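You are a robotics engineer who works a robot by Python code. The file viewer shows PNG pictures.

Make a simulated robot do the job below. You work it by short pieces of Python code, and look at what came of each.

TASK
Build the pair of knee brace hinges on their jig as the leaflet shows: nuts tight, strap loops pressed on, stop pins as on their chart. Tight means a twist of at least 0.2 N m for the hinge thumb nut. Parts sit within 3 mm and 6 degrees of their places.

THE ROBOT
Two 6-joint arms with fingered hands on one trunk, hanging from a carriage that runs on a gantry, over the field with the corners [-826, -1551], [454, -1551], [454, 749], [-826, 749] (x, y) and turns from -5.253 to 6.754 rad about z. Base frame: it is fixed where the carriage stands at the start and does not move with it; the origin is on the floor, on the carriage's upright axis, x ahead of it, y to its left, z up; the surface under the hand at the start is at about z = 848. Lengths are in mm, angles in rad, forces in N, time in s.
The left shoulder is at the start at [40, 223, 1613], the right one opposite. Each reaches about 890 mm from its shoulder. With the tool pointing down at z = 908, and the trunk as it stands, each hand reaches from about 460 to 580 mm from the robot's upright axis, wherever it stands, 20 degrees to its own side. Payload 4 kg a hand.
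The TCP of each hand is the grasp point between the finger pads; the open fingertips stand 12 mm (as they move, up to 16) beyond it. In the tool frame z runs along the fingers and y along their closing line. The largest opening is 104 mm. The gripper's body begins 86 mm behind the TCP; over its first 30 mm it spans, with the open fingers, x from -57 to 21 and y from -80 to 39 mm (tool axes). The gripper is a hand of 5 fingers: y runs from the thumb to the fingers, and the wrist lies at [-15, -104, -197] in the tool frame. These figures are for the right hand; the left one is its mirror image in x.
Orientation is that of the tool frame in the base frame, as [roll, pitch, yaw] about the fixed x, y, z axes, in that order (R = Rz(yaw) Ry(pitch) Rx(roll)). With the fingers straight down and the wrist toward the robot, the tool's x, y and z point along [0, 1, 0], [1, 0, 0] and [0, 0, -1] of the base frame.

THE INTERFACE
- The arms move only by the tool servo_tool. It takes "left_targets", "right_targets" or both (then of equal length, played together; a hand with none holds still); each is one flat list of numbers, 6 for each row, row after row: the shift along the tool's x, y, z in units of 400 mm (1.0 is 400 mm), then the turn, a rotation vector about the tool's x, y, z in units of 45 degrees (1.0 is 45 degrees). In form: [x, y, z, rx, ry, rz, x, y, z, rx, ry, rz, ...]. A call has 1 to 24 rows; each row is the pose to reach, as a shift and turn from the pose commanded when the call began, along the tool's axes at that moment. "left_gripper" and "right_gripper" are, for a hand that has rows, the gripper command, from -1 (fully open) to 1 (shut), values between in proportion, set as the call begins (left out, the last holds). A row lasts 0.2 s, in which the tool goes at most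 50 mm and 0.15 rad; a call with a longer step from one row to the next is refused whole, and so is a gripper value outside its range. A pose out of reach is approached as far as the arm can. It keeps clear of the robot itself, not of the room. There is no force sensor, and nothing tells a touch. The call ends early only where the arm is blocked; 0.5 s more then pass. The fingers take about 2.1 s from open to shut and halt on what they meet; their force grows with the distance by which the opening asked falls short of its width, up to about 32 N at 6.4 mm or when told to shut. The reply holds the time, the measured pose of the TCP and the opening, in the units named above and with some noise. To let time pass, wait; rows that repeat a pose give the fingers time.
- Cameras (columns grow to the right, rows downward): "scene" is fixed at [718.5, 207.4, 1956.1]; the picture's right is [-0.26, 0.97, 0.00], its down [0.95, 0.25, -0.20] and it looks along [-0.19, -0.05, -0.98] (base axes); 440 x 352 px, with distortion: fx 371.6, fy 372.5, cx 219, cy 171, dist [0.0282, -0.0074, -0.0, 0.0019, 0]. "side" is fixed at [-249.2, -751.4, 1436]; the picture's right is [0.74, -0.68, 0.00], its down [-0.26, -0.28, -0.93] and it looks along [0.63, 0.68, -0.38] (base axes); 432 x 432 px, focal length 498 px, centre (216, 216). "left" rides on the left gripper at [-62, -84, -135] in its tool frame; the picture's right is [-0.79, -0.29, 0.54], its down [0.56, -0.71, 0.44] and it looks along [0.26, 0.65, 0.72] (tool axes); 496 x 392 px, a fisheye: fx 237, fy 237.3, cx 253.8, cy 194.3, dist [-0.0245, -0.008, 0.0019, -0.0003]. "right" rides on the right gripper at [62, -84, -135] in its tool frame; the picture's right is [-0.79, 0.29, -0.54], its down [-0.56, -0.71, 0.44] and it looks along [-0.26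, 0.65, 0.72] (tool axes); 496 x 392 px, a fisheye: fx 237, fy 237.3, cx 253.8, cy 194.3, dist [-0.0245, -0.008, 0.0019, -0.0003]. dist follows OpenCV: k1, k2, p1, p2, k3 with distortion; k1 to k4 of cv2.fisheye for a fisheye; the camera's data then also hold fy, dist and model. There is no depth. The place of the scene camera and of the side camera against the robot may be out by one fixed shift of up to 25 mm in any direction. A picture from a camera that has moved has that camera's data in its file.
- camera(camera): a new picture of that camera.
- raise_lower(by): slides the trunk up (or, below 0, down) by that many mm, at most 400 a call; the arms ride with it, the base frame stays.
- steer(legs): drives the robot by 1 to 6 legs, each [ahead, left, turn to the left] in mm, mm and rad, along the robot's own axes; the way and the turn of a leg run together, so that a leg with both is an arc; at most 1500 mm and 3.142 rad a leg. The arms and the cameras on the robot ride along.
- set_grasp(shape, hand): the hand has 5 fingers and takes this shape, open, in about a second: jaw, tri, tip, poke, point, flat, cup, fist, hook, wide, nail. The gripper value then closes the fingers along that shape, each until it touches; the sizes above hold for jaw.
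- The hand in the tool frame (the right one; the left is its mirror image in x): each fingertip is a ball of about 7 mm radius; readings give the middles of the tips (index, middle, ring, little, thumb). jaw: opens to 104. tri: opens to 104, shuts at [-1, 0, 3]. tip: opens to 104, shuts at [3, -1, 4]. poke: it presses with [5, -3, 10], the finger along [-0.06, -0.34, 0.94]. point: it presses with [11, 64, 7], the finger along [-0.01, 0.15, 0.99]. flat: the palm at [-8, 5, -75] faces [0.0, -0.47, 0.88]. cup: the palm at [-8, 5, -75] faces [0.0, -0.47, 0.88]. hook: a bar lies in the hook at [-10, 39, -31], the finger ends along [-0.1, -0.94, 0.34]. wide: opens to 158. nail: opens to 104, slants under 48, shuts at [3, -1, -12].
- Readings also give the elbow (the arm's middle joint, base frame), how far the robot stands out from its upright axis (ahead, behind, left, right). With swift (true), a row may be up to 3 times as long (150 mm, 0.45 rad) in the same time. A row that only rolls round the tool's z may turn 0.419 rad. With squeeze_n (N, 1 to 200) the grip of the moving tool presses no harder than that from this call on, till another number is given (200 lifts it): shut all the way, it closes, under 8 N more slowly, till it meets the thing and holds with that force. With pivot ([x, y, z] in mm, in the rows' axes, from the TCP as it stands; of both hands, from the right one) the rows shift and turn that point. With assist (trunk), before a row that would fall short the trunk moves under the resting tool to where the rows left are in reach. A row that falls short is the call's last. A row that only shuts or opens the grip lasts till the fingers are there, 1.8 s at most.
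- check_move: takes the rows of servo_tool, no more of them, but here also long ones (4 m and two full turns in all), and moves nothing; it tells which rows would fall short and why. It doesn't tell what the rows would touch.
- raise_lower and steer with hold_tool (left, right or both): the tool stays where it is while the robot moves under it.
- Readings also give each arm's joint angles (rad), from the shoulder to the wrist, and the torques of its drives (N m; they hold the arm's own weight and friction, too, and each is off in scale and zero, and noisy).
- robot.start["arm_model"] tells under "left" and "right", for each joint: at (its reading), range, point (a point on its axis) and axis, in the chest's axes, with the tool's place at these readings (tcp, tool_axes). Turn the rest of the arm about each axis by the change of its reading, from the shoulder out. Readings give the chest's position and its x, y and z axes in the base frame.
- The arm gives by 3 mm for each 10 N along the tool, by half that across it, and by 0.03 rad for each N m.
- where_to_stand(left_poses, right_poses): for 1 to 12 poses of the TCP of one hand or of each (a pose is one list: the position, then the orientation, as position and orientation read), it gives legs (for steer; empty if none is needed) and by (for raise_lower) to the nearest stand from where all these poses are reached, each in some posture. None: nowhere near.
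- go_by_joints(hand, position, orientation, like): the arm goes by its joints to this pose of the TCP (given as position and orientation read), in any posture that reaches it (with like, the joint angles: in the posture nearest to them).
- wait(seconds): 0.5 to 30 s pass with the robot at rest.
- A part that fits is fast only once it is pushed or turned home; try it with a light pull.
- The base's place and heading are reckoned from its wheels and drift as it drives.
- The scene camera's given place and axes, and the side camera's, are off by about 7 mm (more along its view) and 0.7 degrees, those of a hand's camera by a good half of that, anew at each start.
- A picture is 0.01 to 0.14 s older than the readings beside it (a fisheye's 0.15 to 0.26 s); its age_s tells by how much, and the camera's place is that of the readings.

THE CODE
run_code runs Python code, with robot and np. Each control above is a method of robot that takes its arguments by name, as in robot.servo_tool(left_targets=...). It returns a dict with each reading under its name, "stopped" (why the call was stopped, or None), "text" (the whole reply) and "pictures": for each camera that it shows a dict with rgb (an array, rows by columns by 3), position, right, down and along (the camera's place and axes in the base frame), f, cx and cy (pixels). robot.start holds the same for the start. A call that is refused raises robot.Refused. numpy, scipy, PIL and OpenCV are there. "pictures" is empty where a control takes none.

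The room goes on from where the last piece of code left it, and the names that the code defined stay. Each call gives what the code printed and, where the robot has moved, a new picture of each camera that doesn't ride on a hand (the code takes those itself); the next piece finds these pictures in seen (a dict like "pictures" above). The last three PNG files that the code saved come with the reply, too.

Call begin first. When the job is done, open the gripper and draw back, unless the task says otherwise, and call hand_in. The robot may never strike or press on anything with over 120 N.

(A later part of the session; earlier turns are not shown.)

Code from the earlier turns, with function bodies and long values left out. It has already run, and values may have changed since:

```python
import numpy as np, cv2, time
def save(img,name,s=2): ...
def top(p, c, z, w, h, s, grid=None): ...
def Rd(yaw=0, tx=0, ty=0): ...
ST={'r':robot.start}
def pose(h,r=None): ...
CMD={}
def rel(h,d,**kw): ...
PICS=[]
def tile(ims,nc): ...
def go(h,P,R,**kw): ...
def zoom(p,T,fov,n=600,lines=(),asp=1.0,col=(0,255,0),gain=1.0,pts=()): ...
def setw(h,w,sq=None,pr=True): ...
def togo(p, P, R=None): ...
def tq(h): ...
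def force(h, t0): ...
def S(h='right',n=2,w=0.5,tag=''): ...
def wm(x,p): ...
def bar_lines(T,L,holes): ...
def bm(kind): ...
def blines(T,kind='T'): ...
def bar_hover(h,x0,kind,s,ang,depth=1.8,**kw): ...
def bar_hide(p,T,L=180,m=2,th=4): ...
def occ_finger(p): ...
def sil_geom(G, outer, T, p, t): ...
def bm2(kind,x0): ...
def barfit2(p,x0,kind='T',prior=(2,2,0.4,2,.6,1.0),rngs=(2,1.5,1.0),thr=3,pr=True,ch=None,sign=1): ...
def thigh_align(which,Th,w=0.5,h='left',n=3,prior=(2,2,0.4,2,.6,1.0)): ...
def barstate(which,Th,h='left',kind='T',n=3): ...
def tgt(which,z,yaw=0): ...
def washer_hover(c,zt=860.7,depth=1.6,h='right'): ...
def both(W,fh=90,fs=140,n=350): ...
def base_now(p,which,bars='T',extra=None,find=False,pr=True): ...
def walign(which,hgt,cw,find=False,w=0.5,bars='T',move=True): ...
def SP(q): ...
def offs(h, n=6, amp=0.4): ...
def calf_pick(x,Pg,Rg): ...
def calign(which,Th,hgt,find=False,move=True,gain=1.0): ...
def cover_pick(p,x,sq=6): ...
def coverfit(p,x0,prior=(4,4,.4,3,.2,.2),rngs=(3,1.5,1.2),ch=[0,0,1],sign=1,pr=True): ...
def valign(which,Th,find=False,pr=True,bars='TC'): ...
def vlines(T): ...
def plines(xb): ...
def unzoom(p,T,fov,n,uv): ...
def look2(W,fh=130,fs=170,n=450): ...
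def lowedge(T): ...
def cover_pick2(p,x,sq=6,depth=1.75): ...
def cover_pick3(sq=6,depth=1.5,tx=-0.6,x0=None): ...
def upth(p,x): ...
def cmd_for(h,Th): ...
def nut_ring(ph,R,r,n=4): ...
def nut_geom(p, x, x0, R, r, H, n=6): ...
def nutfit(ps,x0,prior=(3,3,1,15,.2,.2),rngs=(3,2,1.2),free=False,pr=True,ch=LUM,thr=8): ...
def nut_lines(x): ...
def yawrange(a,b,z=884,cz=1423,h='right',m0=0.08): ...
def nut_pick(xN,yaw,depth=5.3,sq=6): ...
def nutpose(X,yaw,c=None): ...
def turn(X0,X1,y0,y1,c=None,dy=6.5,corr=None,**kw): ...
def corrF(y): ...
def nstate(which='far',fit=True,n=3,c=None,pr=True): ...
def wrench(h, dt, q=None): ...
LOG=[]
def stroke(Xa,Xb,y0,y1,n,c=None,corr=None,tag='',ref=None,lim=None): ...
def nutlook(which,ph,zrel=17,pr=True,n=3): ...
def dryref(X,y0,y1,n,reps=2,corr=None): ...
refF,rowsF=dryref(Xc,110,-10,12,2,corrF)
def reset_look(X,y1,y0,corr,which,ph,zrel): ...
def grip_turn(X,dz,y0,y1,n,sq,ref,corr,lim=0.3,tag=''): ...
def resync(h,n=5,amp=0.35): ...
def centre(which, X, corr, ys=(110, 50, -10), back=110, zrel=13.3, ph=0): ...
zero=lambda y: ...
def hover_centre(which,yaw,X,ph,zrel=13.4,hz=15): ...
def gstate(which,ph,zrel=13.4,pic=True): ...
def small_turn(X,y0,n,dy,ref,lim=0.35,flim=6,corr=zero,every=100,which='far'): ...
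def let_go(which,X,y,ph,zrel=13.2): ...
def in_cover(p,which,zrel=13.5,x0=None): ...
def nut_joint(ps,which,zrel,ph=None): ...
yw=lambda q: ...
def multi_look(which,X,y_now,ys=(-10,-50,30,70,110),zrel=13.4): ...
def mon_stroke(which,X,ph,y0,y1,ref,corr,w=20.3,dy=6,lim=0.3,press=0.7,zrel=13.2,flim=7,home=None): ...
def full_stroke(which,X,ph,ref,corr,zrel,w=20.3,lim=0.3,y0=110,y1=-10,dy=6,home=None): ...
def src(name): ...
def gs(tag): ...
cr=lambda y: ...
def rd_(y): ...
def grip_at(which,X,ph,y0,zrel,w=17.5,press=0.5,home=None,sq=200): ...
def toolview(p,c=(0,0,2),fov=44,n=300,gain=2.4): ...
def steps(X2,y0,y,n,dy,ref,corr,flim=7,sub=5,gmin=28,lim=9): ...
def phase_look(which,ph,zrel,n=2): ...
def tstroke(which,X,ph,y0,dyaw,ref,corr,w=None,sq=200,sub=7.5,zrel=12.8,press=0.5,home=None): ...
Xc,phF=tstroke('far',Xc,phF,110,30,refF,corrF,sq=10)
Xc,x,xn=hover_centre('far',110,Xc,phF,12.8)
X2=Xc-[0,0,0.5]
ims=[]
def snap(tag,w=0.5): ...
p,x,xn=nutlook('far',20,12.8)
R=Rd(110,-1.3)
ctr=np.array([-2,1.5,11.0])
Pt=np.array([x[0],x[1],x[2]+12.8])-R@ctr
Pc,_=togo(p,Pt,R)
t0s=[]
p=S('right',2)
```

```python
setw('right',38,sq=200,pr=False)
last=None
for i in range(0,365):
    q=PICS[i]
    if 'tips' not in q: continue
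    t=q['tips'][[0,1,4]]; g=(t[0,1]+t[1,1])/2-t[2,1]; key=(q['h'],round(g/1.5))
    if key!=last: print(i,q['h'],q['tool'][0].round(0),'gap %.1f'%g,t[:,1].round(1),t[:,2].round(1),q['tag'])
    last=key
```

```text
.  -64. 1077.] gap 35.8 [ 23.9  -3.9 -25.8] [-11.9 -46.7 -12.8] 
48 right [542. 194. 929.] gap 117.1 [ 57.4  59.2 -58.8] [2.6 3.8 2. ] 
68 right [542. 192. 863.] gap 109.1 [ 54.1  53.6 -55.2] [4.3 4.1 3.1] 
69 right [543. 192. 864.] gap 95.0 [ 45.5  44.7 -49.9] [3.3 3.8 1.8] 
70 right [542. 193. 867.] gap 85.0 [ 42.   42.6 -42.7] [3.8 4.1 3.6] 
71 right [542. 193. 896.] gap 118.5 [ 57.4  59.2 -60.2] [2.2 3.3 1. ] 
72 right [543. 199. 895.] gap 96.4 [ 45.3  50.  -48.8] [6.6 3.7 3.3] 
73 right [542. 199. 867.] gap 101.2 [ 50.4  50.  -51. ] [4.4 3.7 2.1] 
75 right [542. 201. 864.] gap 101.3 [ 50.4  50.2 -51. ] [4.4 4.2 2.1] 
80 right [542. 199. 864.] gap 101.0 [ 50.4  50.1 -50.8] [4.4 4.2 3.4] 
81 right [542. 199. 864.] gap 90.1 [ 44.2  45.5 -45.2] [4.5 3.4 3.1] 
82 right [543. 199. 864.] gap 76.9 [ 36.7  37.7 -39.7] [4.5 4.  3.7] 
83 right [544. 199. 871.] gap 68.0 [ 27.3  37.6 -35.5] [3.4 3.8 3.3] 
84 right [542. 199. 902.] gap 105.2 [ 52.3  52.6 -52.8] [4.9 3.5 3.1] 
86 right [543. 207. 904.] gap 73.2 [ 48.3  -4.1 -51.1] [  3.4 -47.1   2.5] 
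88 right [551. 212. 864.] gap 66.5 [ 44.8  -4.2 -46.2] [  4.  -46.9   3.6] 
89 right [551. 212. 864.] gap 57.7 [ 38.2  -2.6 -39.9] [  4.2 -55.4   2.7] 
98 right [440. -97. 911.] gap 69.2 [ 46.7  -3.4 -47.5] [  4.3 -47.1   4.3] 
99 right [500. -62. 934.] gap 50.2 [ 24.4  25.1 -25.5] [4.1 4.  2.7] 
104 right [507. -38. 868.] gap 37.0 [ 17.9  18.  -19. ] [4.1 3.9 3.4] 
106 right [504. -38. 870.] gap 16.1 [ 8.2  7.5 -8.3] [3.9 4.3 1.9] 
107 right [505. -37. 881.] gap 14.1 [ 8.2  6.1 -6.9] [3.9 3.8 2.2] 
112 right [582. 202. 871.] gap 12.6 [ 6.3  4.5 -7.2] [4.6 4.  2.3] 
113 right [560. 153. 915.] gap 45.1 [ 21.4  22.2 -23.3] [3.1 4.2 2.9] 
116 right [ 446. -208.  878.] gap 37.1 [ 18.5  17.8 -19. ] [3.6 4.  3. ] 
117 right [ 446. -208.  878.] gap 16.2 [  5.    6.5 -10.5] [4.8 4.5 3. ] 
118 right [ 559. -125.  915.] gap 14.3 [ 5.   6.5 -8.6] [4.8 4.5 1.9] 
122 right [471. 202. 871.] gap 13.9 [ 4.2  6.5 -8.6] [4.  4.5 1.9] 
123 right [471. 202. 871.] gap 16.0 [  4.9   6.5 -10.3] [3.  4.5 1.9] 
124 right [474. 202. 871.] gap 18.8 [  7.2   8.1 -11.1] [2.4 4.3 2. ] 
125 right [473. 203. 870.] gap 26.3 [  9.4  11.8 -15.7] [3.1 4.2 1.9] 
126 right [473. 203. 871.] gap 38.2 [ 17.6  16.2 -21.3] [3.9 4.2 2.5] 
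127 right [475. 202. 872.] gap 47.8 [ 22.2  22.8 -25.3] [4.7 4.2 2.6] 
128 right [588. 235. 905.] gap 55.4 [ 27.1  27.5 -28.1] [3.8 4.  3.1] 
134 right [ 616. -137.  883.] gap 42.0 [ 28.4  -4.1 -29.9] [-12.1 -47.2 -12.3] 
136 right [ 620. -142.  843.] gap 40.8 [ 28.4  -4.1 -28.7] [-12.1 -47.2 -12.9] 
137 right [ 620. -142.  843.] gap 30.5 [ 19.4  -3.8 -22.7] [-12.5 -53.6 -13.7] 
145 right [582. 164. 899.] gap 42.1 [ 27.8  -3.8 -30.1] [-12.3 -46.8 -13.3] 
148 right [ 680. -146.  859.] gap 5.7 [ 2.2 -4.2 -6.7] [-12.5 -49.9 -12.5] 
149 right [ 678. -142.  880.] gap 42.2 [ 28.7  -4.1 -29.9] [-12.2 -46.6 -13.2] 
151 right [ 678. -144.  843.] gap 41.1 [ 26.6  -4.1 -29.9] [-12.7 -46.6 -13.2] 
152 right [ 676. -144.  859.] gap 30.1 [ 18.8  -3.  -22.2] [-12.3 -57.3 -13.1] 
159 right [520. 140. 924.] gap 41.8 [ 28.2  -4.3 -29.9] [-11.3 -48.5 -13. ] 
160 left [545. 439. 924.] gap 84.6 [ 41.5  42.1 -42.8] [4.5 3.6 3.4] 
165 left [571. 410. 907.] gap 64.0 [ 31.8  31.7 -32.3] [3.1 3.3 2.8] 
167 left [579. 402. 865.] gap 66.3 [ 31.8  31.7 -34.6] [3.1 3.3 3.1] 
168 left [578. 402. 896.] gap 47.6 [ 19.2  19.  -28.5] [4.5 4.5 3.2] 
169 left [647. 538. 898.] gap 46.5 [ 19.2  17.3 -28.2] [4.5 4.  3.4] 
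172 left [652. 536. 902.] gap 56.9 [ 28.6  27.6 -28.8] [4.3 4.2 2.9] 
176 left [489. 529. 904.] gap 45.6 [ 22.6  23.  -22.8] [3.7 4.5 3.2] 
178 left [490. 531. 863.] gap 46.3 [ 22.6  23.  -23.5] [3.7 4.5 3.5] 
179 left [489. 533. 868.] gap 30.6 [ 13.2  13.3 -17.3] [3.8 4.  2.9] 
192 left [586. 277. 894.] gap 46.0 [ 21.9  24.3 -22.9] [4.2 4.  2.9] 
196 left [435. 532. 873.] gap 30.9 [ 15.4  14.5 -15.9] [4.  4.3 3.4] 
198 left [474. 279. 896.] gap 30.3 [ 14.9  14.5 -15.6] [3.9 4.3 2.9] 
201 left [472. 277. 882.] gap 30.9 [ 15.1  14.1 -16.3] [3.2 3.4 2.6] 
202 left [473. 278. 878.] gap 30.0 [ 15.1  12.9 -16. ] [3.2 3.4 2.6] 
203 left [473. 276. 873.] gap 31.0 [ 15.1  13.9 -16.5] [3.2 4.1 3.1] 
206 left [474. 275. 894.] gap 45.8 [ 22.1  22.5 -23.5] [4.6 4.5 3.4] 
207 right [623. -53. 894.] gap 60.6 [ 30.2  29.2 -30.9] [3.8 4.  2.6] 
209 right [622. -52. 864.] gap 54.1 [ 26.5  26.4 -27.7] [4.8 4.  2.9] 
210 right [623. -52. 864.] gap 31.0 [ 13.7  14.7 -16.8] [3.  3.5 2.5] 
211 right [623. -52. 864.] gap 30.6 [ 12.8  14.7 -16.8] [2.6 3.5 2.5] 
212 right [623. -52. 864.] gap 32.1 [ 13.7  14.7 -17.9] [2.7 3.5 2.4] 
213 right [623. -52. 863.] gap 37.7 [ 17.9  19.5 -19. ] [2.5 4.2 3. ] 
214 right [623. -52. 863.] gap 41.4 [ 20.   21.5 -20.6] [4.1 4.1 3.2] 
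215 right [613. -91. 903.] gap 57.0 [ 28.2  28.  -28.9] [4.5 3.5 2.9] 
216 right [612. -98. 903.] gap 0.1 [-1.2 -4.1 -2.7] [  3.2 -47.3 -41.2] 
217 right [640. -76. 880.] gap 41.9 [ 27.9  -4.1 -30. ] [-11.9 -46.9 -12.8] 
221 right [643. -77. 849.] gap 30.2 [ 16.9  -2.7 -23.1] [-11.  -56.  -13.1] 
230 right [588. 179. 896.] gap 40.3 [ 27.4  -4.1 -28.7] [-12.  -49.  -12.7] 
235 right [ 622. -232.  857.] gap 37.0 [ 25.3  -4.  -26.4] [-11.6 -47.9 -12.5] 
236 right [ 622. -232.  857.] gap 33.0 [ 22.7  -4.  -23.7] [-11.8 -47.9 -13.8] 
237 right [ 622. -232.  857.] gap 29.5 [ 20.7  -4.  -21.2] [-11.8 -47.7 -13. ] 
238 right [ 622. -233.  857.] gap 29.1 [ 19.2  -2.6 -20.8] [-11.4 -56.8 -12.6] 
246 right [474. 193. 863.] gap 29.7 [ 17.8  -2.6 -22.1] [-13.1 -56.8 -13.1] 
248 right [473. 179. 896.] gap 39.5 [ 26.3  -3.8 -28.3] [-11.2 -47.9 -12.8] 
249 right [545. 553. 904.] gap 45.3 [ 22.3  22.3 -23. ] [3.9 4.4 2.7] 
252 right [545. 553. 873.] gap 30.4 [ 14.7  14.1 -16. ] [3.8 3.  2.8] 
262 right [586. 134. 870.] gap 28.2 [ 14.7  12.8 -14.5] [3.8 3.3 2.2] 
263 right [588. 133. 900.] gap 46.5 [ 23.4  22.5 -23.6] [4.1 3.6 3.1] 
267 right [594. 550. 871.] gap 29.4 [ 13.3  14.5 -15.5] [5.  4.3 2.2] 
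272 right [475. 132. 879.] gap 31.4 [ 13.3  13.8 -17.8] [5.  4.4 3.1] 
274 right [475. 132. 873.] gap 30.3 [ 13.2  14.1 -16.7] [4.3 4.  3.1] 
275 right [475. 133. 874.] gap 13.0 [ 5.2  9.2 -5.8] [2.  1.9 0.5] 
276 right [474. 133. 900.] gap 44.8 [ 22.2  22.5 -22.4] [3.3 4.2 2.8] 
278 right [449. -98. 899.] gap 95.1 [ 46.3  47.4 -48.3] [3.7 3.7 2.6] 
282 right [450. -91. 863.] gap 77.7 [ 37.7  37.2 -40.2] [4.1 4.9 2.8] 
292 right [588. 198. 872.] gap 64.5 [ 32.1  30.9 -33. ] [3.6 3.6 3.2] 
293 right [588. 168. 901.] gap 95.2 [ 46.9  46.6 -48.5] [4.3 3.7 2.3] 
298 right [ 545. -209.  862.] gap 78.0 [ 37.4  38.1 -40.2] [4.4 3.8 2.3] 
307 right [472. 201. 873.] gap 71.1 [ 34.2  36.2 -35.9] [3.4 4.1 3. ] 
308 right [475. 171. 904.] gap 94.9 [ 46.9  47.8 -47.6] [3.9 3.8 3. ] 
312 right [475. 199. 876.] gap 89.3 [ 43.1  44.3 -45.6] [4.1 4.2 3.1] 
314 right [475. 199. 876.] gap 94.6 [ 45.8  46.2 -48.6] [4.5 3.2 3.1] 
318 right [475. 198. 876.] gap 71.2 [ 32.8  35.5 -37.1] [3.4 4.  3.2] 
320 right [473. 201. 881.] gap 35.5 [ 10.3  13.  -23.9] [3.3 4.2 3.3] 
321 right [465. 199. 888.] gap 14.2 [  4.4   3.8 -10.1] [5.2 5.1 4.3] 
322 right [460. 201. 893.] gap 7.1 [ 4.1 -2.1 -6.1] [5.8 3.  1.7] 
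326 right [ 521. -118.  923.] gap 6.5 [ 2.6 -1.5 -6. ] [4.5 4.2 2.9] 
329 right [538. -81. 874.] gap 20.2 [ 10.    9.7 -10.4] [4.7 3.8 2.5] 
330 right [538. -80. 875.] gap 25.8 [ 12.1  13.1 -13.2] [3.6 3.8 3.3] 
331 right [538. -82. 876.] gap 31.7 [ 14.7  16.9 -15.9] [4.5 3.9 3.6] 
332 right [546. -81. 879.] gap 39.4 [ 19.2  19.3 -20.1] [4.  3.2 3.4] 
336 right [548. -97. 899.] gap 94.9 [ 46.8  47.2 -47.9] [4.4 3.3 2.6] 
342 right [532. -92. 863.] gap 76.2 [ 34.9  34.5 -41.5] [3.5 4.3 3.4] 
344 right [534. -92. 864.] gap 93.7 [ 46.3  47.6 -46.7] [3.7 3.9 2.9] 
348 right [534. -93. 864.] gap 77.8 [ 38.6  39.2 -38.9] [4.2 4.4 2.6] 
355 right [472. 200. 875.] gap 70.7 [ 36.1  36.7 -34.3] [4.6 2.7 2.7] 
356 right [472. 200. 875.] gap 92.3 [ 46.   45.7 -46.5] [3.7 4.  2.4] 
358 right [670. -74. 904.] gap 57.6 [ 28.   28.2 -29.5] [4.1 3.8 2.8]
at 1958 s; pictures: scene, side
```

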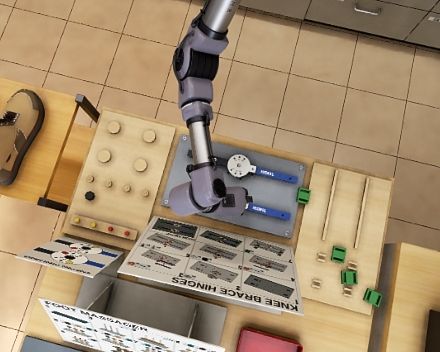

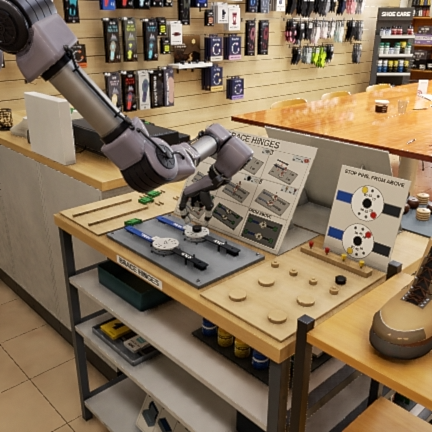

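```python
def stroke2(which,X,ph,ref,corr,w=17,y0=110,y1=-10,dy=10,lim=0.3,zrel=12.8,home=None,press=0.5,flim=7,sq=200,pics=False):
    X2,xn=grip_at(which,X,ph,y0,zrel,w=w,press=press,home=home,sq=sq); cr=lambda y: corr(y)-corr(y0); y=y0; rows=[]; why='end'; ims=[]
    while y>y1+0.1:
        turn(X2,X2,y,y-dy,dy=5,corr=cr); y-=dy; W=wrench('right',tq('right')-ref(y))[0]; t=np.array(ST['r']['right_fingertips'])[[0,1,4]]
        rows.append([y,*W[:3],W[5],(t[0,1]+t[1,1])/2-t[2,1]])
        if pics: im=toolview(S('right',1,0)); cv2.putText(im,'%d'%y,(5,18),0,0.6,(255,0,0),2); ims.append(im)
        if np.hypot(*W[:2])>flim: why='side'; break
        if rows[-1][5]<26.5: why='grip'; break
        if len(rows)>1 and (rows[-1][4]+rows[-2][4])/2>lim: why='twist'; break
    rows=np.array(rows); print('==',why,'y',y,'meanF',rows[:,1:4].mean(0).round(1),'meanMz %.2f'%rows[:,4].mean(),'\n Mz',rows[:,4].round(2).tolist(),'\n gap',rows[:,5].round(1).tolist())
    setw('right',38,sq=200,pr=False); rel('right',[0,0,16],step=5,verbose=False); X=X2+[0,0,press]; XU=X+[0,0,15.5]; turn(XU,XU,y,y0)
    return X,why,ims
resync('right'); go('right',*nutpose(Xc+[0,0,16],110),step=5,verbose=False)
for k in range(3):
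    Xc,why,ims=stroke2('far',Xc,20,refF,corrF,home=(585,200.5),pics=(k==2))
    if why!='end': break
ps=multi_look('far',Xc,110,ys=(110,70,30,-10,-50),zrel=12.5); XU=Xc+[0,0,18]; turn(XU,XU,-50,110)
if ims: save(tile(ims,4),'a.png',1)
```

```text
resync [0.   0.01 0.26] [-0.19 -0.15 -0.07]
resync [ 1.05  0.05 -0.64] [ 0.23 -0.14 -0.03]
nut-cover [ 0.16 -0.03 13.08] phase 26.0 res 0.20 n 29 cover [583.9  202.15 871.98  90.78  -0.1   -0.39]
e [-1.08 -0.89  1.04]
nut-cover [ 0.26 -0.11 12.95] phase 24.5 res 0.14 n 30 cover [583.6  201.88 871.51  90.9   -0.29  -0.27]
e [ 0.75  1.05 -0.4 ]
== end y -10 meanF [-1.6 -1.1  2.6] meanMz -0.02 
 Mz [-0.03, -0.05, -0.11, -0.1, 0.01, -0.1, -0.08, -0.06, -0.08, 0.1, 0.14, 0.06] 
 gap [32.8, 32.8, 29.2, 34.6, 31.7, 28.1, 32.0, 33.8, 35.4, 32.0, 32.4, 35.0]
resync [-1.18  0.87 -0.58] [0.32 0.12 0.11]
nut-cover [ 0.56  0.03 12.65] phase 15.9 res 0.17 n 31 cover [584.02 200.66 872.4   89.7   -0.12  -0.06]
e [ 1.26 -0.13  0.77]
nut-cover [ 0.37 -0.04 12.7 ] phase 18.1 res 0.13 n 28 cover [584.69 199.63 872.13  89.94  -0.33  -0.13]
e [-0.23  0.51 -0.  ]
== end y -10 meanF [-0.9 -0.8  3. ] meanMz -0.01 
 Mz [-0.01, -0.11, 0.01, 0.0, -0.0, -0.07, -0.1, -0.01, 0.01, 0.09, 0.07, 0.03] 
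 gap [31.2, 35.0, 35.0, 33.3, 30.4, 33.2, 33.6, 36.7, 34.8, 36.3, 32.5, 34.3]
resync [ 0.93 -0.97  0.49] [-0.54 -0.22  0.14]
nut-cover [ 0.41  0.06 13.44] phase 7.3 res 0.17 n 31 cover [584.45 202.67 872.89  90.06   0.02  -0.1 ]
e [ 0.45  0.26 -0.57]
nut-cover [ 0.37  0.08 13.24] phase 6.4 res 0.17 n 29 cover [584.06 201.52 871.78  89.88  -0.28  -0.09]
e [-0.53  0.02  0.13]
== end y -10 meanF [-2.2 -0.3  3.6] meanMz 0.01 
 Mz [0.03, -0.06, 0.01, -0.05, -0.04, -0.11, -0.0, -0.1, 0.18, 0.1, 0.02, 0.1] 
 gap [31.8, 33.1, 30.6, 28.8, 31.3, 30.8, 34.6, 33.0, 27.8, 29.9, 29.5, 33.4]
all [ 0.33 -0.03 12.78  5.51  0.19]
pair [ 0.28 -0.05 12.63  5.23  0.16]
at 2065 s; pictures: scene, side, a.png
```

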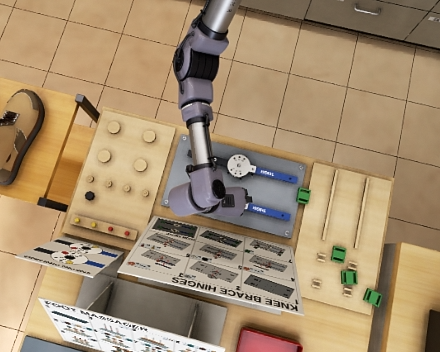

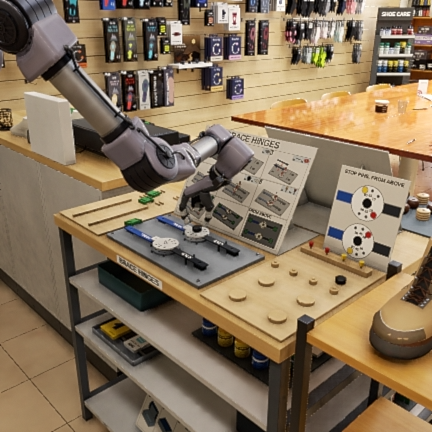

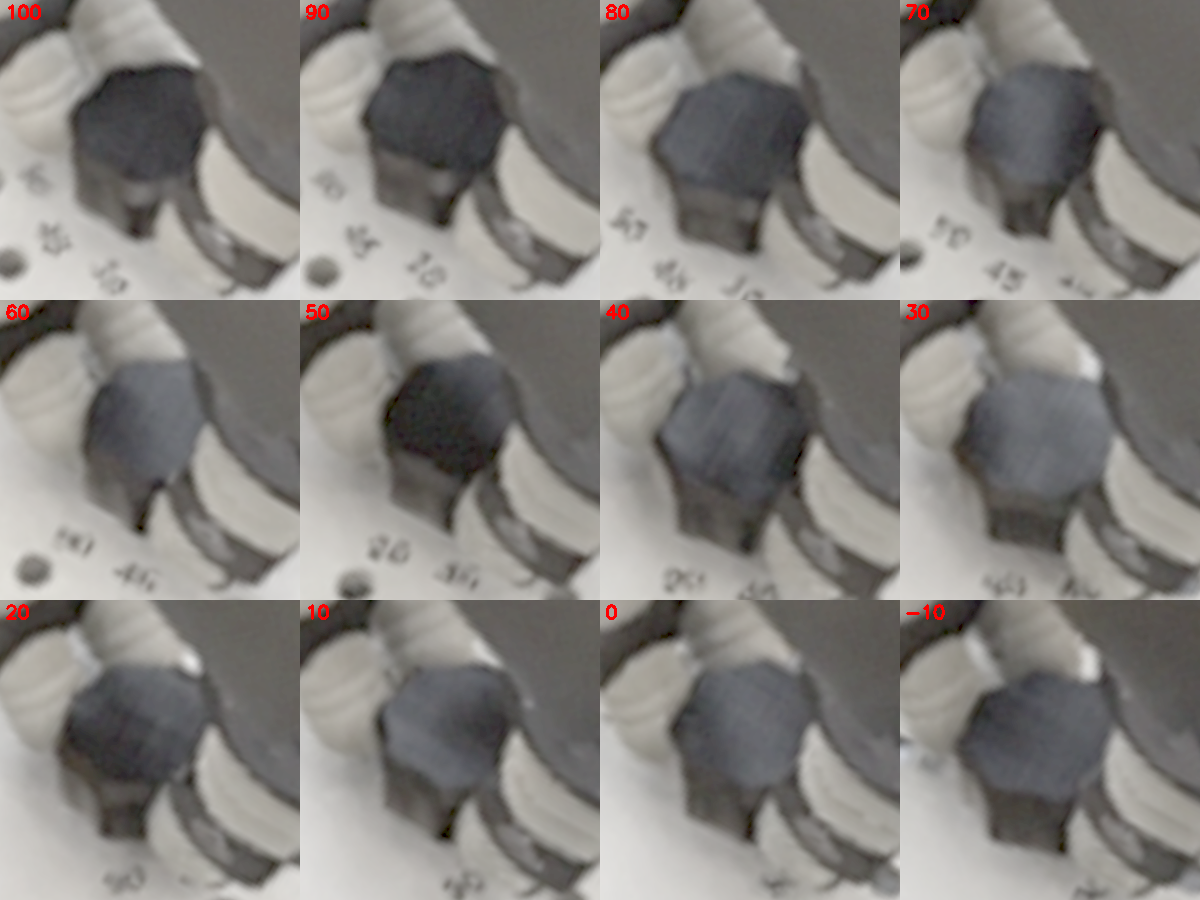

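```python
resync('right'); Xc,x,xn=hover_centre('far',110,Xc,5,12.8)
go('right',*nutpose(Xc+[0,0,4],110),step=5,verbose=False); z0=nutpose(Xc,110)[0][2]; t0s=[]
for k in range(16):
    rel('right',[0,0,-0.6],verbose=False); t0s.append(tq('right')); t0=np.mean(t0s[:3],0); F=force('right',t0); t=np.array(ST['r']['right_fingertips'])[[0,1,4]]
    print('cmd %.1f read %.1f'%(CMD['right'][0][2]-z0,pose('right')[0][2]-z0),'F',F.round(1),'tipz',t[:,2].round(1))
    if F[2]>6: break
p,x=gstate('far',5,12.8)
im=zoom(p,[x[0],x[1],878],80,900,lines=[],gain=1.5)
save(im,'a.png',1)
go('right',*nutpose(Xc+[0,0,15],110),step=5,verbose=False)
```

```text
resync [-0.86 -0.87 -0.24] [-0.16  0.43 -0.43]
nut-cover [ 0.19  0.02 12.88] phase 5.2 res 0.15 n 33 cover [583.89 201.71 871.42  89.46  -0.25   0.1 ]
e [ 0.92 -0.38  0.58]
nut-cover [ 0.25 -0.01 12.9 ] phase 5.1 res 0.17 n 32 cover [584.8  202.07 870.78  89.22  -0.36  -0.25]
e [0.68 0.18 0.04]
cmd 3.4 read 4.4 F [0. 0. 0.] tipz [4.3 4.  3.1]
cmd 2.8 read 3.1 F [-0.3  0.2 -1. ] tipz [4.3 4.  3.1]
cmd 2.2 read 2.7 F [-0.1  0.3 -1.1] tipz [4.3 4.  3.1]
cmd 1.6 read 2.0 F [ 0.2 -0.3 -0.2] tipz [4.3 4.  3.1]
cmd 1.0 read 1.5 F [-0.2 -0.1  0.7] tipz [4.3 4.  3.1]
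cmd 0.4 read 1.3 F [ 0.3 -0.1  1.4] tipz [4.3 4.  2.9]
cmd -0.2 read 1.2 F [ 0.3 -0.3  2.5] tipz [4.3 4.  2.7]
cmd -0.8 read 0.0 F [ 0.2 -0.3  2.9] tipz [4.3 4.  2.7]
cmd -1.4 read 0.0 F [ 0.3 -0.3  2.2] tipz [4.3 4.  2.7]
cmd -2.0 read -0.1 F [ 0.1 -1.   5. ] tipz [4.3 4.  3. ]
cmd -2.6 read -0.1 F [ 0.4 -0.8  4.9] tipz [4.3 4.  3. ]
cmd -3.2 read -0.5 F [ 0.3 -1.2  6.4] tipz [4.3 4.  3.5]
cover [584.89 200.57 873.01  89.84  -0.7   -0.94] nut in tool [ 0.64 -0.   -2.39] radii [26.7 27.8 28.1] w 39.9
at 2079 s; pictures: scene, side, a.png
```

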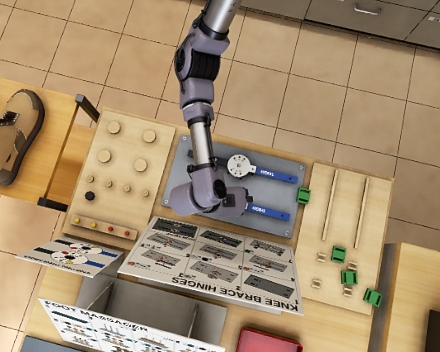

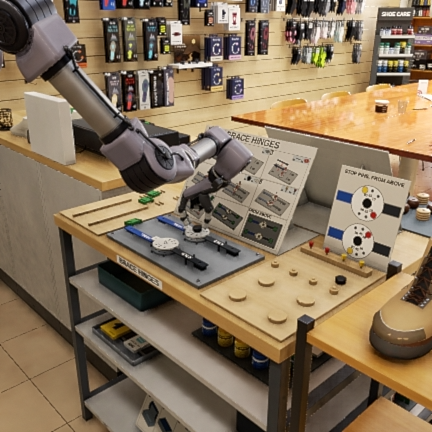

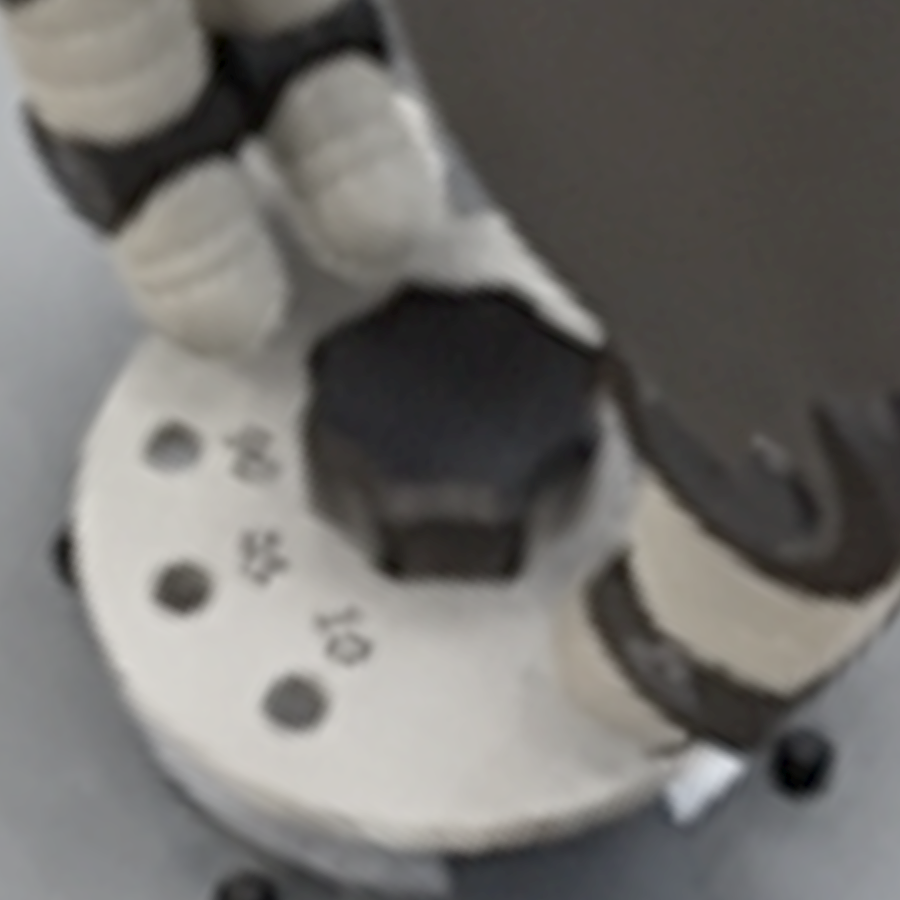

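```python
def rdg(y,ref):
    W=wrench('right',tq('right')-ref(y))[0]; t=np.array(ST['r']['right_fingertips'])[[0,1,4]]
    print('%5.1f'%y,'F',W[:3].round(1),'Mz %.2f'%W[5],'gap %.1f w %.1f'%((t[0,1]+t[1,1])/2-t[2,1],ST['r']['right_width']),t.ravel().round(1).tolist()); return W,(t[0,1]+t[1,1])/2-t[2,1]
resync('right'); Xc,x,xn=hover_centre('far',110,Xc,5,12.8)
X2=Xc+[0,0,1.6]; cr=lambda y: corrF(y)-corrF(110)
turn(X2+[0,0,13],X2+[0,0,13],110,114); turn(X2+[0,0,13],X2+[0,0,13],114,110)
go('right',*nutpose(X2+[0,0,3],110),step=5,verbose=False); go('right',*nutpose(X2,110),step=1.5,verbose=False)
rdg(110,refF); ims=[]
setw('right',27,sq=200,pr=False); rdg(110,refF); ims.append(toolview(S('right',1)))
setw('right',19,pr=False); rdg(110,refF); ims.append(toolview(S('right',1))); rdg(110,refF)
y=110
for k in range(10):
    turn(X2,X2,y,y-5,dy=2.5,corr=cr); y-=5; W,g=rdg(y,refF); ims.append(toolview(S('right',1,0)))
    if g<27 or np.hypot(*W[:2])>7: break
save(tile(ims,4),'a.png',1)
```

```text
resync [-0.78  0.87 -0.67] [ 0.08 -0.07 -0.08]
nut-cover [ 0.52  0.02 13.39] phase 5.0 res 0.15 n 31 cover [584.89 200.68 872.09  89.45  -0.22  -0.22]
e [0.63 0.48 0.49]
nut-cover [ 0.48  0.08 13.22] phase 5.7 res 0.15 n 29 cover [585.07 200.53 872.45  89.78  -0.1    0.08]
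e [-0.55 -0.78 -0.27]
110.0 F [ 0.4  1.4 -2.5] Mz 0.06 gap 53.0 w 39.5 [8.0, 25.7, 4.3, -10.2, 25.6, 4.0, 0.5, -27.3, 3.4]
110.0 F [ 0.9  1.  -2.1] Mz 0.16 gap 43.5 w 24.7 [7.5, 20.5, 5.2, -9.9, 20.5, 5.0, -0.3, -23.0, 2.7]
110.0 F [ 1.3 -1.1 -3.7] Mz 0.19 gap 34.4 w 20.4 [7.4, 16.6, 4.1, -9.4, 18.1, 4.0, -0.1, -17.0, 3.4]
110.0 F [ 0.8 -1.  -2.8] Mz 0.16 gap 34.1 w 21.0 [7.2, 16.5, 3.0, -10.1, 18.3, 3.1, -0.7, -16.7, 2.6]
105.0 F [-1.3 -1.6 -0.1] Mz 0.13 gap 33.2 w 21.0 [7.2, 16.5, 3.0, -10.1, 18.3, 3.1, -1.2, -15.8, 3.1]
100.0 F [-2.  -0.8  0.1] Mz 0.20 gap 31.9 w 19.9 [6.6, 14.4, 3.7, -9.2, 17.8, 3.8, -1.2, -15.8, 3.1]
 95.0 F [ 0.5 -0.4  1.1] Mz 0.19 gap 35.9 w 20.3 [7.0, 18.2, 4.5, -9.2, 17.8, 3.8, 0.2, -17.9, 3.3]
 90.0 F [-0.5 -2.3 -1.6] Mz 0.01 gap 33.4 w 19.9 [7.3, 16.3, 3.5, -9.2, 17.8, 3.8, -0.3, -16.3, 3.2]
 85.0 F [ 1.6 -1.8 -0.7] Mz 0.07 gap 34.6 w 20.9 [7.3, 16.3, 3.5, -10.3, 15.9, 3.7, 0.2, -18.5, 2.9]
 80.0 F [ 0.3 -3.   1.5] Mz 0.12 gap 35.5 w 20.2 [7.0, 18.0, 3.4, -10.3, 15.9, 3.7, 0.2, -18.5, 2.9]
 75.0 F [ 1.  -2.7  1.2] Mz 0.06 gap 34.9 w 19.7 [7.0, 18.0, 3.4, -9.8, 15.7, 4.4, -1.5, -18.0, 2.7]
 70.0 F [ 1.3 -4.1  0.9] Mz 0.25 gap 34.5 w 19.6 [7.2, 17.1, 2.3, -9.5, 15.8, 3.4, -1.5, -18.0, 2.7]
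 65.0 F [-0.2 -1.8  0.3] Mz 0.05 gap 35.4 w 21.7 [7.2, 18.1, 2.9, -9.3, 16.6, 4.2, 1.1, -18.0, 3.0]
 60.0 F [-1.2 -2.3  0.6] Mz 0.01 gap 34.4 w 19.3 [6.4, 16.9, 3.8, -9.3, 16.6, 4.2, 1.0, -17.6, 2.9]
at 2100 s; pictures: scene, side, a.png
```

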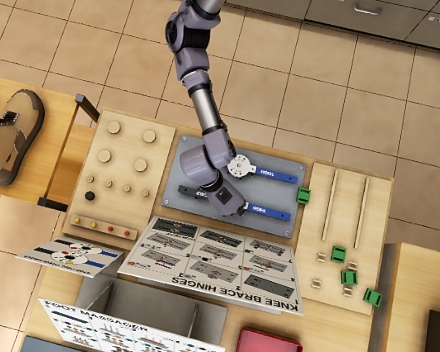

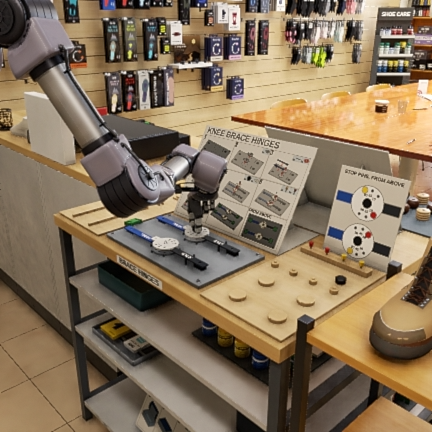

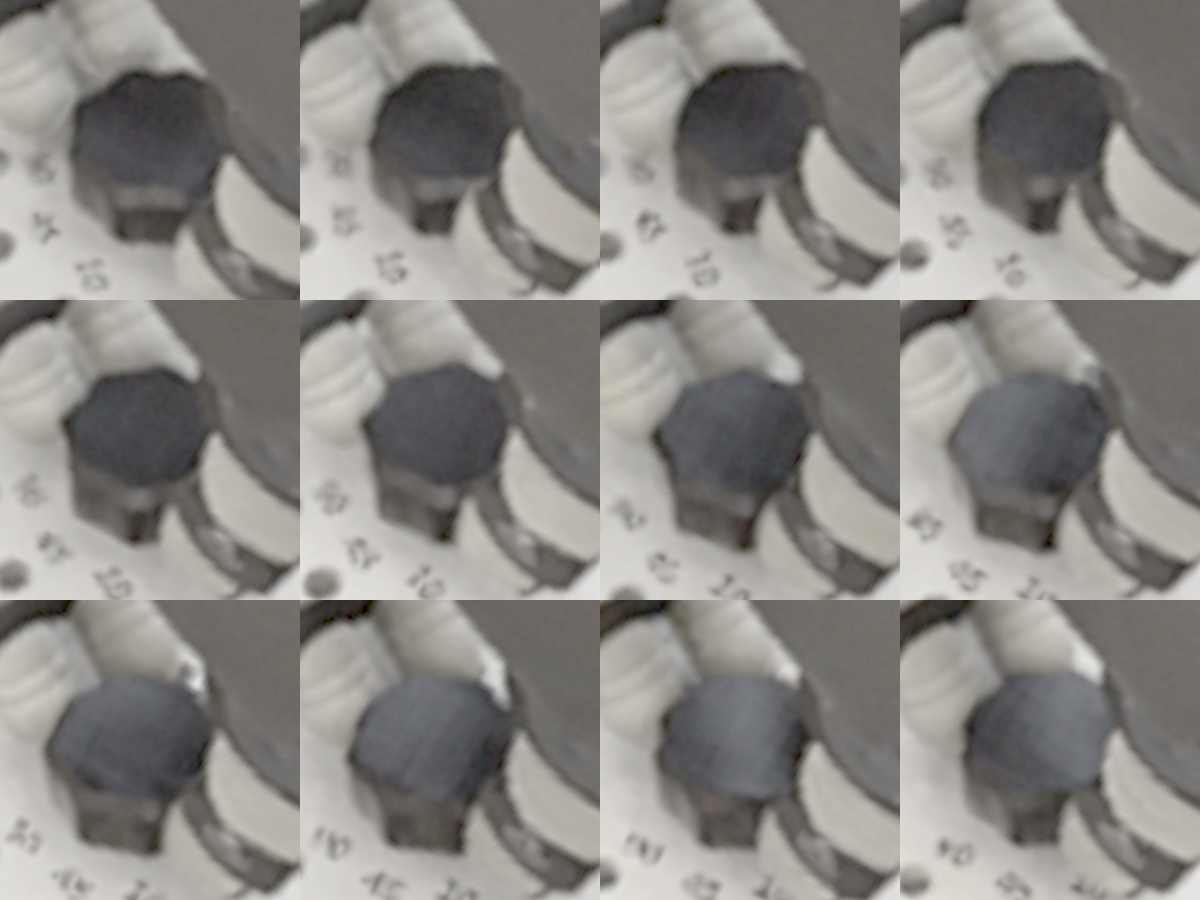

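```python
setw('right',15,pr=False); rdg(y,refF); ims=[toolview(S('right',1))]; rdg(y,refF); M=[]
for k in range(11):
    turn(X2,X2,y,y-5,dy=2.5,corr=cr); y-=5; W,g=rdg(y,refF); ims.append(toolview(S('right',1,0))); M.append(W[5])
    if g<27 or np.hypot(*W[:2])>8: break
print(np.mean(M))
save(tile(ims,4),'a.png',1)
```

```text
60.0 F [-3.3 -1.7  1.5] Mz -0.05 gap 32.5 w 17.8 [6.3, 16.5, 3.9, -9.3, 16.6, 4.2, 0.1, -16.0, 3.3]
 60.0 F [-1.2 -0.3 -1.3] Mz 0.04 gap 32.4 w 18.6 [6.4, 16.2, 1.9, -9.3, 16.6, 4.2, 0.1, -16.0, 3.3]
 55.0 F [-2.6 -0.6 -0.2] Mz 0.18 gap 33.4 w 17.4 [6.7, 16.0, 3.8, -9.3, 16.6, 4.2, -0.8, -17.1, 3.6]
 50.0 F [-2.3 -0.1 -0.3] Mz 0.26 gap 33.4 w 18.0 [6.7, 16.0, 3.8, -9.3, 16.6, 4.2, -0.8, -17.1, 3.6]
 45.0 F [-2.2 -0.5 -0.9] Mz 0.24 gap 33.4 w 17.3 [6.7, 16.0, 3.8, -9.3, 16.6, 4.2, -0.8, -17.1, 3.6]
 40.0 F [ 0.2 -4.2 -0.8] Mz 0.24 gap 33.2 w 17.9 [8.2, 16.6, 4.3, -10.0, 14.2, 2.9, -0.2, -17.8, 2.8]
 35.0 F [-1.1 -4.6  0.5] Mz 0.17 gap 33.2 w 17.9 [8.2, 16.6, 4.3, -10.0, 14.2, 2.9, -0.2, -17.8, 2.8]
 30.0 F [-1.6 -4.5  1. ] Mz 0.33 gap 33.0 w 18.0 [8.2, 16.6, 4.3, -10.0, 14.2, 2.9, -0.9, -17.6, 2.8]
 25.0 F [-0.1 -6.5 -0.7] Mz 0.24 gap 33.0 w 18.9 [8.2, 16.6, 4.3, -10.0, 14.2, 2.9, -0.9, -17.6, 2.8]
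 20.0 F [-2.3 -7.3  1.7] Mz 0.25 gap 33.0 w 17.7 [8.2, 16.6, 4.3, -10.0, 14.2, 2.9, -0.9, -17.6, 2.8]
 15.0 F [-3.1 -4.9  0.6] Mz 0.33 gap 32.5 w 17.0 [6.9, 15.8, 3.4, -10.5, 15.9, 3.8, 5.3, -16.6, 2.5]
 10.0 F [-5.9 -2.6  2.8] Mz 0.15 gap 34.2 w 18.1 [6.9, 15.8, 3.4, -10.5, 15.9, 3.8, 1.7, -18.3, 2.9]
  5.0 F [-2.8 -1.4 -0.3] Mz 0.11 gap 32.5 w 18.1 [7.2, 15.8, 2.9, -10.5, 15.9, 3.8, 0.2, -16.7, 2.6]
0.2270319046443631
at 2111 s; pictures: scene, side, a.png
```

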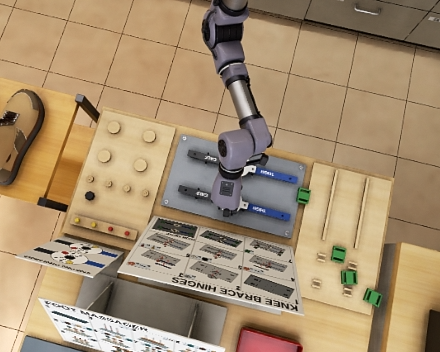

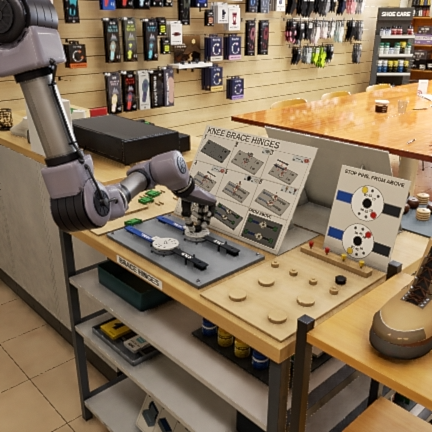

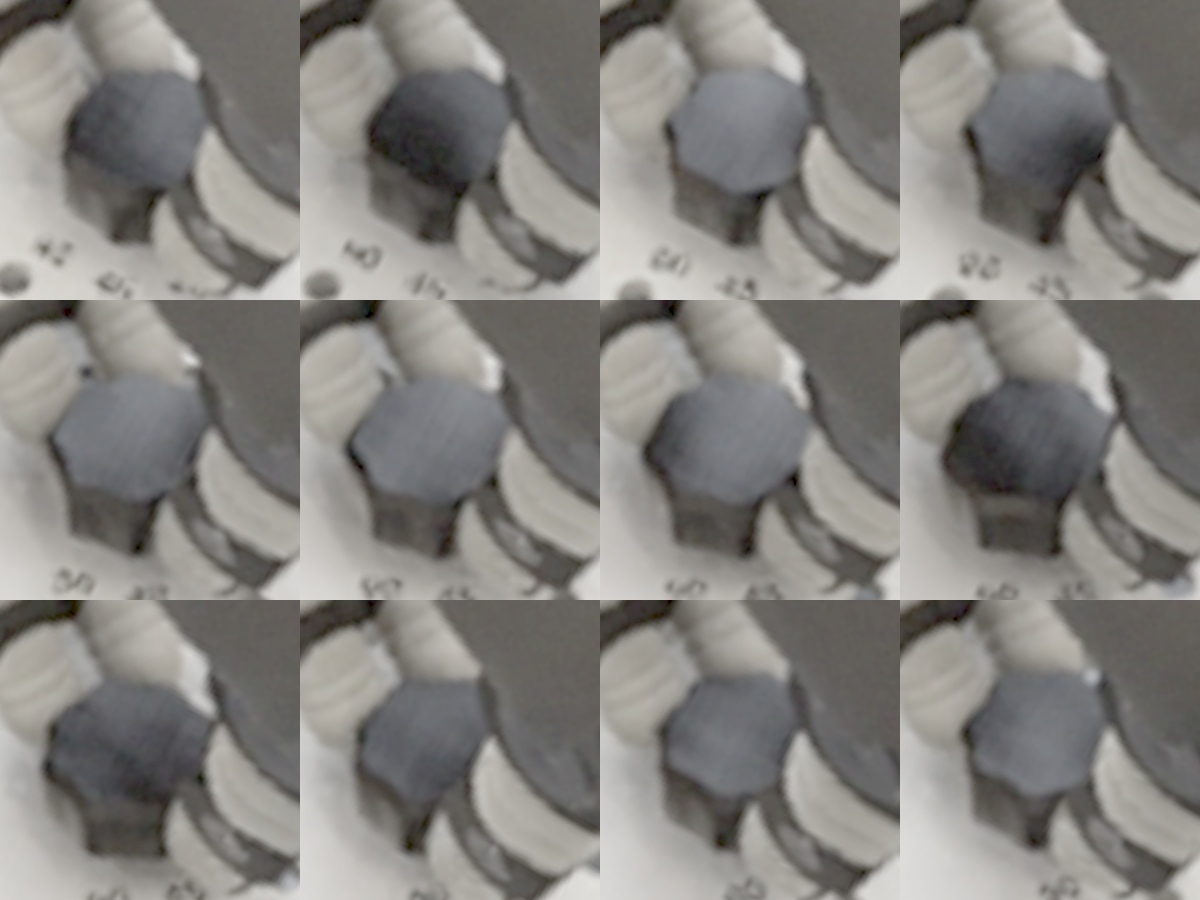

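```python
setw('right',38,sq=200,pr=False); rel('right',[0,0,14],step=5,verbose=False); XU=X2+[0,0,14]; turn(XU,XU,y,110)
def firm(which,X,ph,ref,corr,w=12,y0=110,n=10,dy=4,up=1.5,zrel=12.8,lim=0.45,pics=True,w0=19):
    resync('right'); X,x,xn=hover_centre(which,y0,X,ph,zrel); a=phase_look(which,xn[3]%45,zrel)
    X2=X+[0,0,up]; cr=lambda y: corr(y)-corr(y0); ims=[]; M=[]
    go('right',*nutpose(X2+[0,0,3],y0),step=5,verbose=False); go('right',*nutpose(X2,y0),step=1.5,verbose=False)
    setw('right',27,sq=200,pr=False)
    if w0 and w0>w+3: setw('right',w0,pr=False)
    setw('right',w,pr=False); W,g=rdg(y0,ref); y=y0
    for k in range(n):
        if g<27.5 or np.hypot(*W[:2])>8: print('stop'); break
        if len(M)>2 and np.mean(M[-3:])>lim: print('tight'); break
        turn(X2,X2,y,y-dy,dy=2.5 if dy<7 else 5,corr=cr); y-=dy; W,g=rdg(y,ref); M.append(W[5])
        if pics: ims.append(toolview(S('right',1,0)))
    setw('right',38,sq=200,pr=False); rel('right',[0,0,13],step=5,verbose=False); XU=X2+[0,0,13]; turn(XU,XU,y,y0)
    b=phase_look(which,a[0]%45,zrel); print('== meanMz %.2f'%np.mean(M[1:] or [0]),'phase %.1f -> %.1f'%(a[0],b[0]),'h %.1f %.1f'%(a[1],b[1]),'cover',b[2:].round(1))
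    if ims: save(tile(ims,4),'a.png',1)
    return X,b[0]%45
Xc,phF=firm('far',Xc,3,refF,corrF,w=12)
```

```text
resync [0.79 0.11 0.65] [ 0.31 -0.19  0.15]
nut-cover [ 0.36  0.14 12.85] phase 5.1 res 0.16 n 32 cover [583.49 201.21 871.48  89.42  -0.32   0.  ]
e [-0.63 -0.26 -0.9 ]
nut-cover [ 0.26  0.13 12.84] phase 4.9 res 0.15 n 33 cover [583.57 200.76 871.46  89.47  -0.31  -0.22]
e [ 0.52 -0.31 -0.31]
110.0 F [-0.6 -1.3 -2.4] Mz 0.12 gap 32.1 w 16.9 [7.6, 14.6, 2.8, -10.7, 16.9, 2.9, 0.2, -16.4, 2.5]
106.0 F [-0.8 -1.2 -1.1] Mz 0.12 gap 30.9 w 16.5 [6.7, 13.3, 3.2, -10.7, 16.9, 2.9, -0.8, -15.8, 3.0]
102.0 F [-3.5 -2.7  0.8] Mz 0.27 gap 31.4 w 17.1 [6.7, 13.3, 3.2, -10.3, 17.3, 4.1, -2.0, -16.1, 2.2]
 98.0 F [-4.5 -2.1  1.7] Mz 0.10 gap 31.4 w 16.7 [6.7, 13.3, 3.2, -10.3, 17.3, 4.1, -2.0, -16.1, 2.2]
 94.0 F [-5.  -3.   1.7] Mz 0.39 gap 30.9 w 16.9 [6.4, 12.9, 2.9, -10.3, 17.3, 4.1, -2.4, -15.8, 1.9]
 90.0 F [-3.4 -1.   0.9] Mz 0.36 gap 32.4 w 16.6 [6.4, 12.9, 2.9, -10.3, 17.3, 4.1, -2.5, -17.3, 1.9]
 86.0 F [-5.6 -1.9  2.7] Mz 0.41 gap 33.0 w 17.0 [6.4, 12.9, 2.9, -9.7, 18.3, 4.0, -3.1, -17.4, 1.7]
 82.0 F [1.2 1.8 2.6] Mz 0.07 gap -1.0 w 14.8 [7.2, 14.9, 3.0, -9.7, 2.3, -2.6, 10.4, 9.6, -8.1]
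stop
== meanMz 0.27 phase 5.4 -> -5.8 h 12.9 11.9 cover [587.6 202.3  88.7]
at 2142 s; pictures: scene, side, a.png
```

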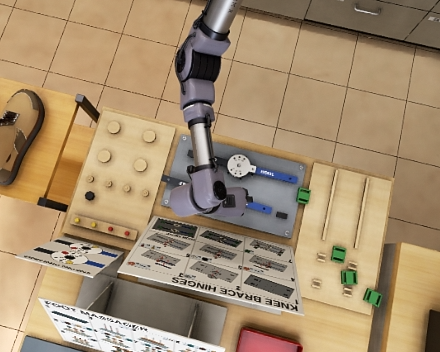

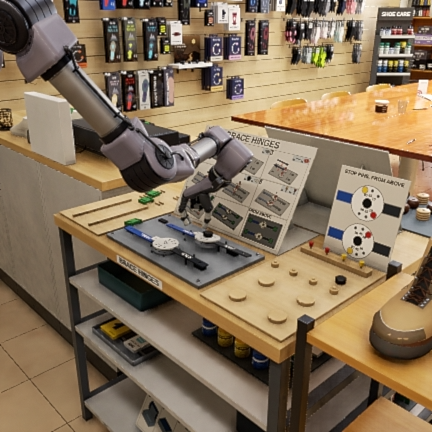

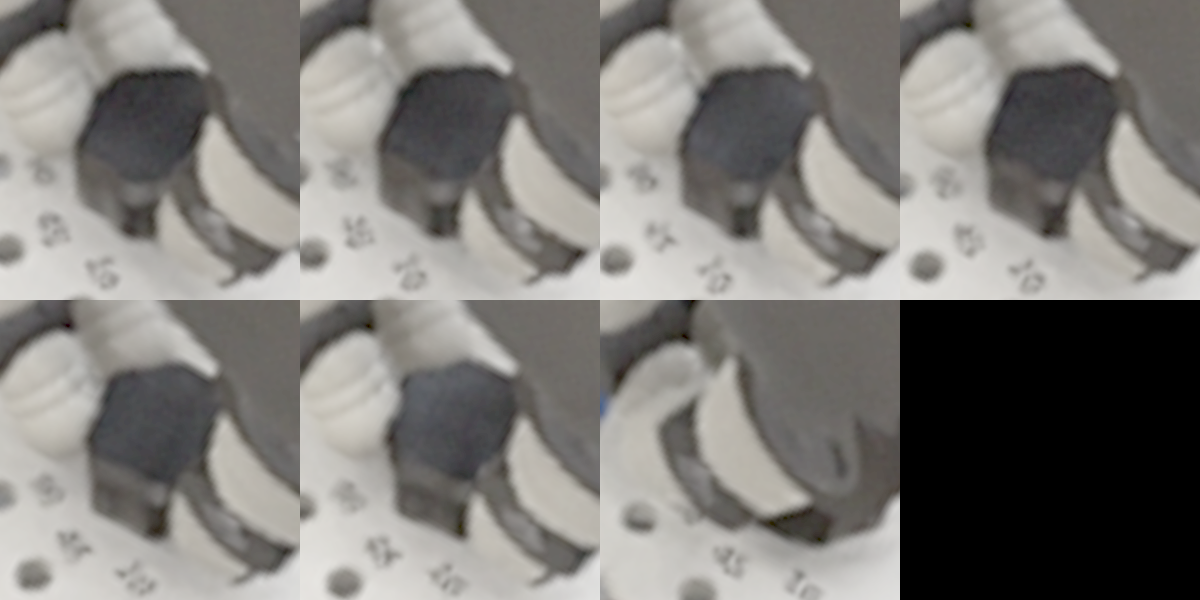

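```python
rel('right',[0,0,25],step=6,verbose=False)
pa=S('right',3)
P=CMD['right'][0].copy(); XU=Xc+[0,0,45]; go('right',*nutpose(XU,110),step=8,verbose=False); turn(XU,XU,110,0)
go('right',np.array([560,215,945.]),Rd(0),step=15,verbose=False)
pb=S('right',3)
save(np.hstack([pa['rgb'],pb['rgb']]),'a.png',1.5)
save(top(pb,[560,200],862,420,200,2.6,grid=20),'b.png',1)
ps_=robot.camera(camera='side')['pictures']['side']; save(zoom(ps_,[560,180,860],400,1000,asp=0.6),'c.png',1)
```

```text
at 2150 s; pictures: scene, side, a.png, b.png, c.png
```

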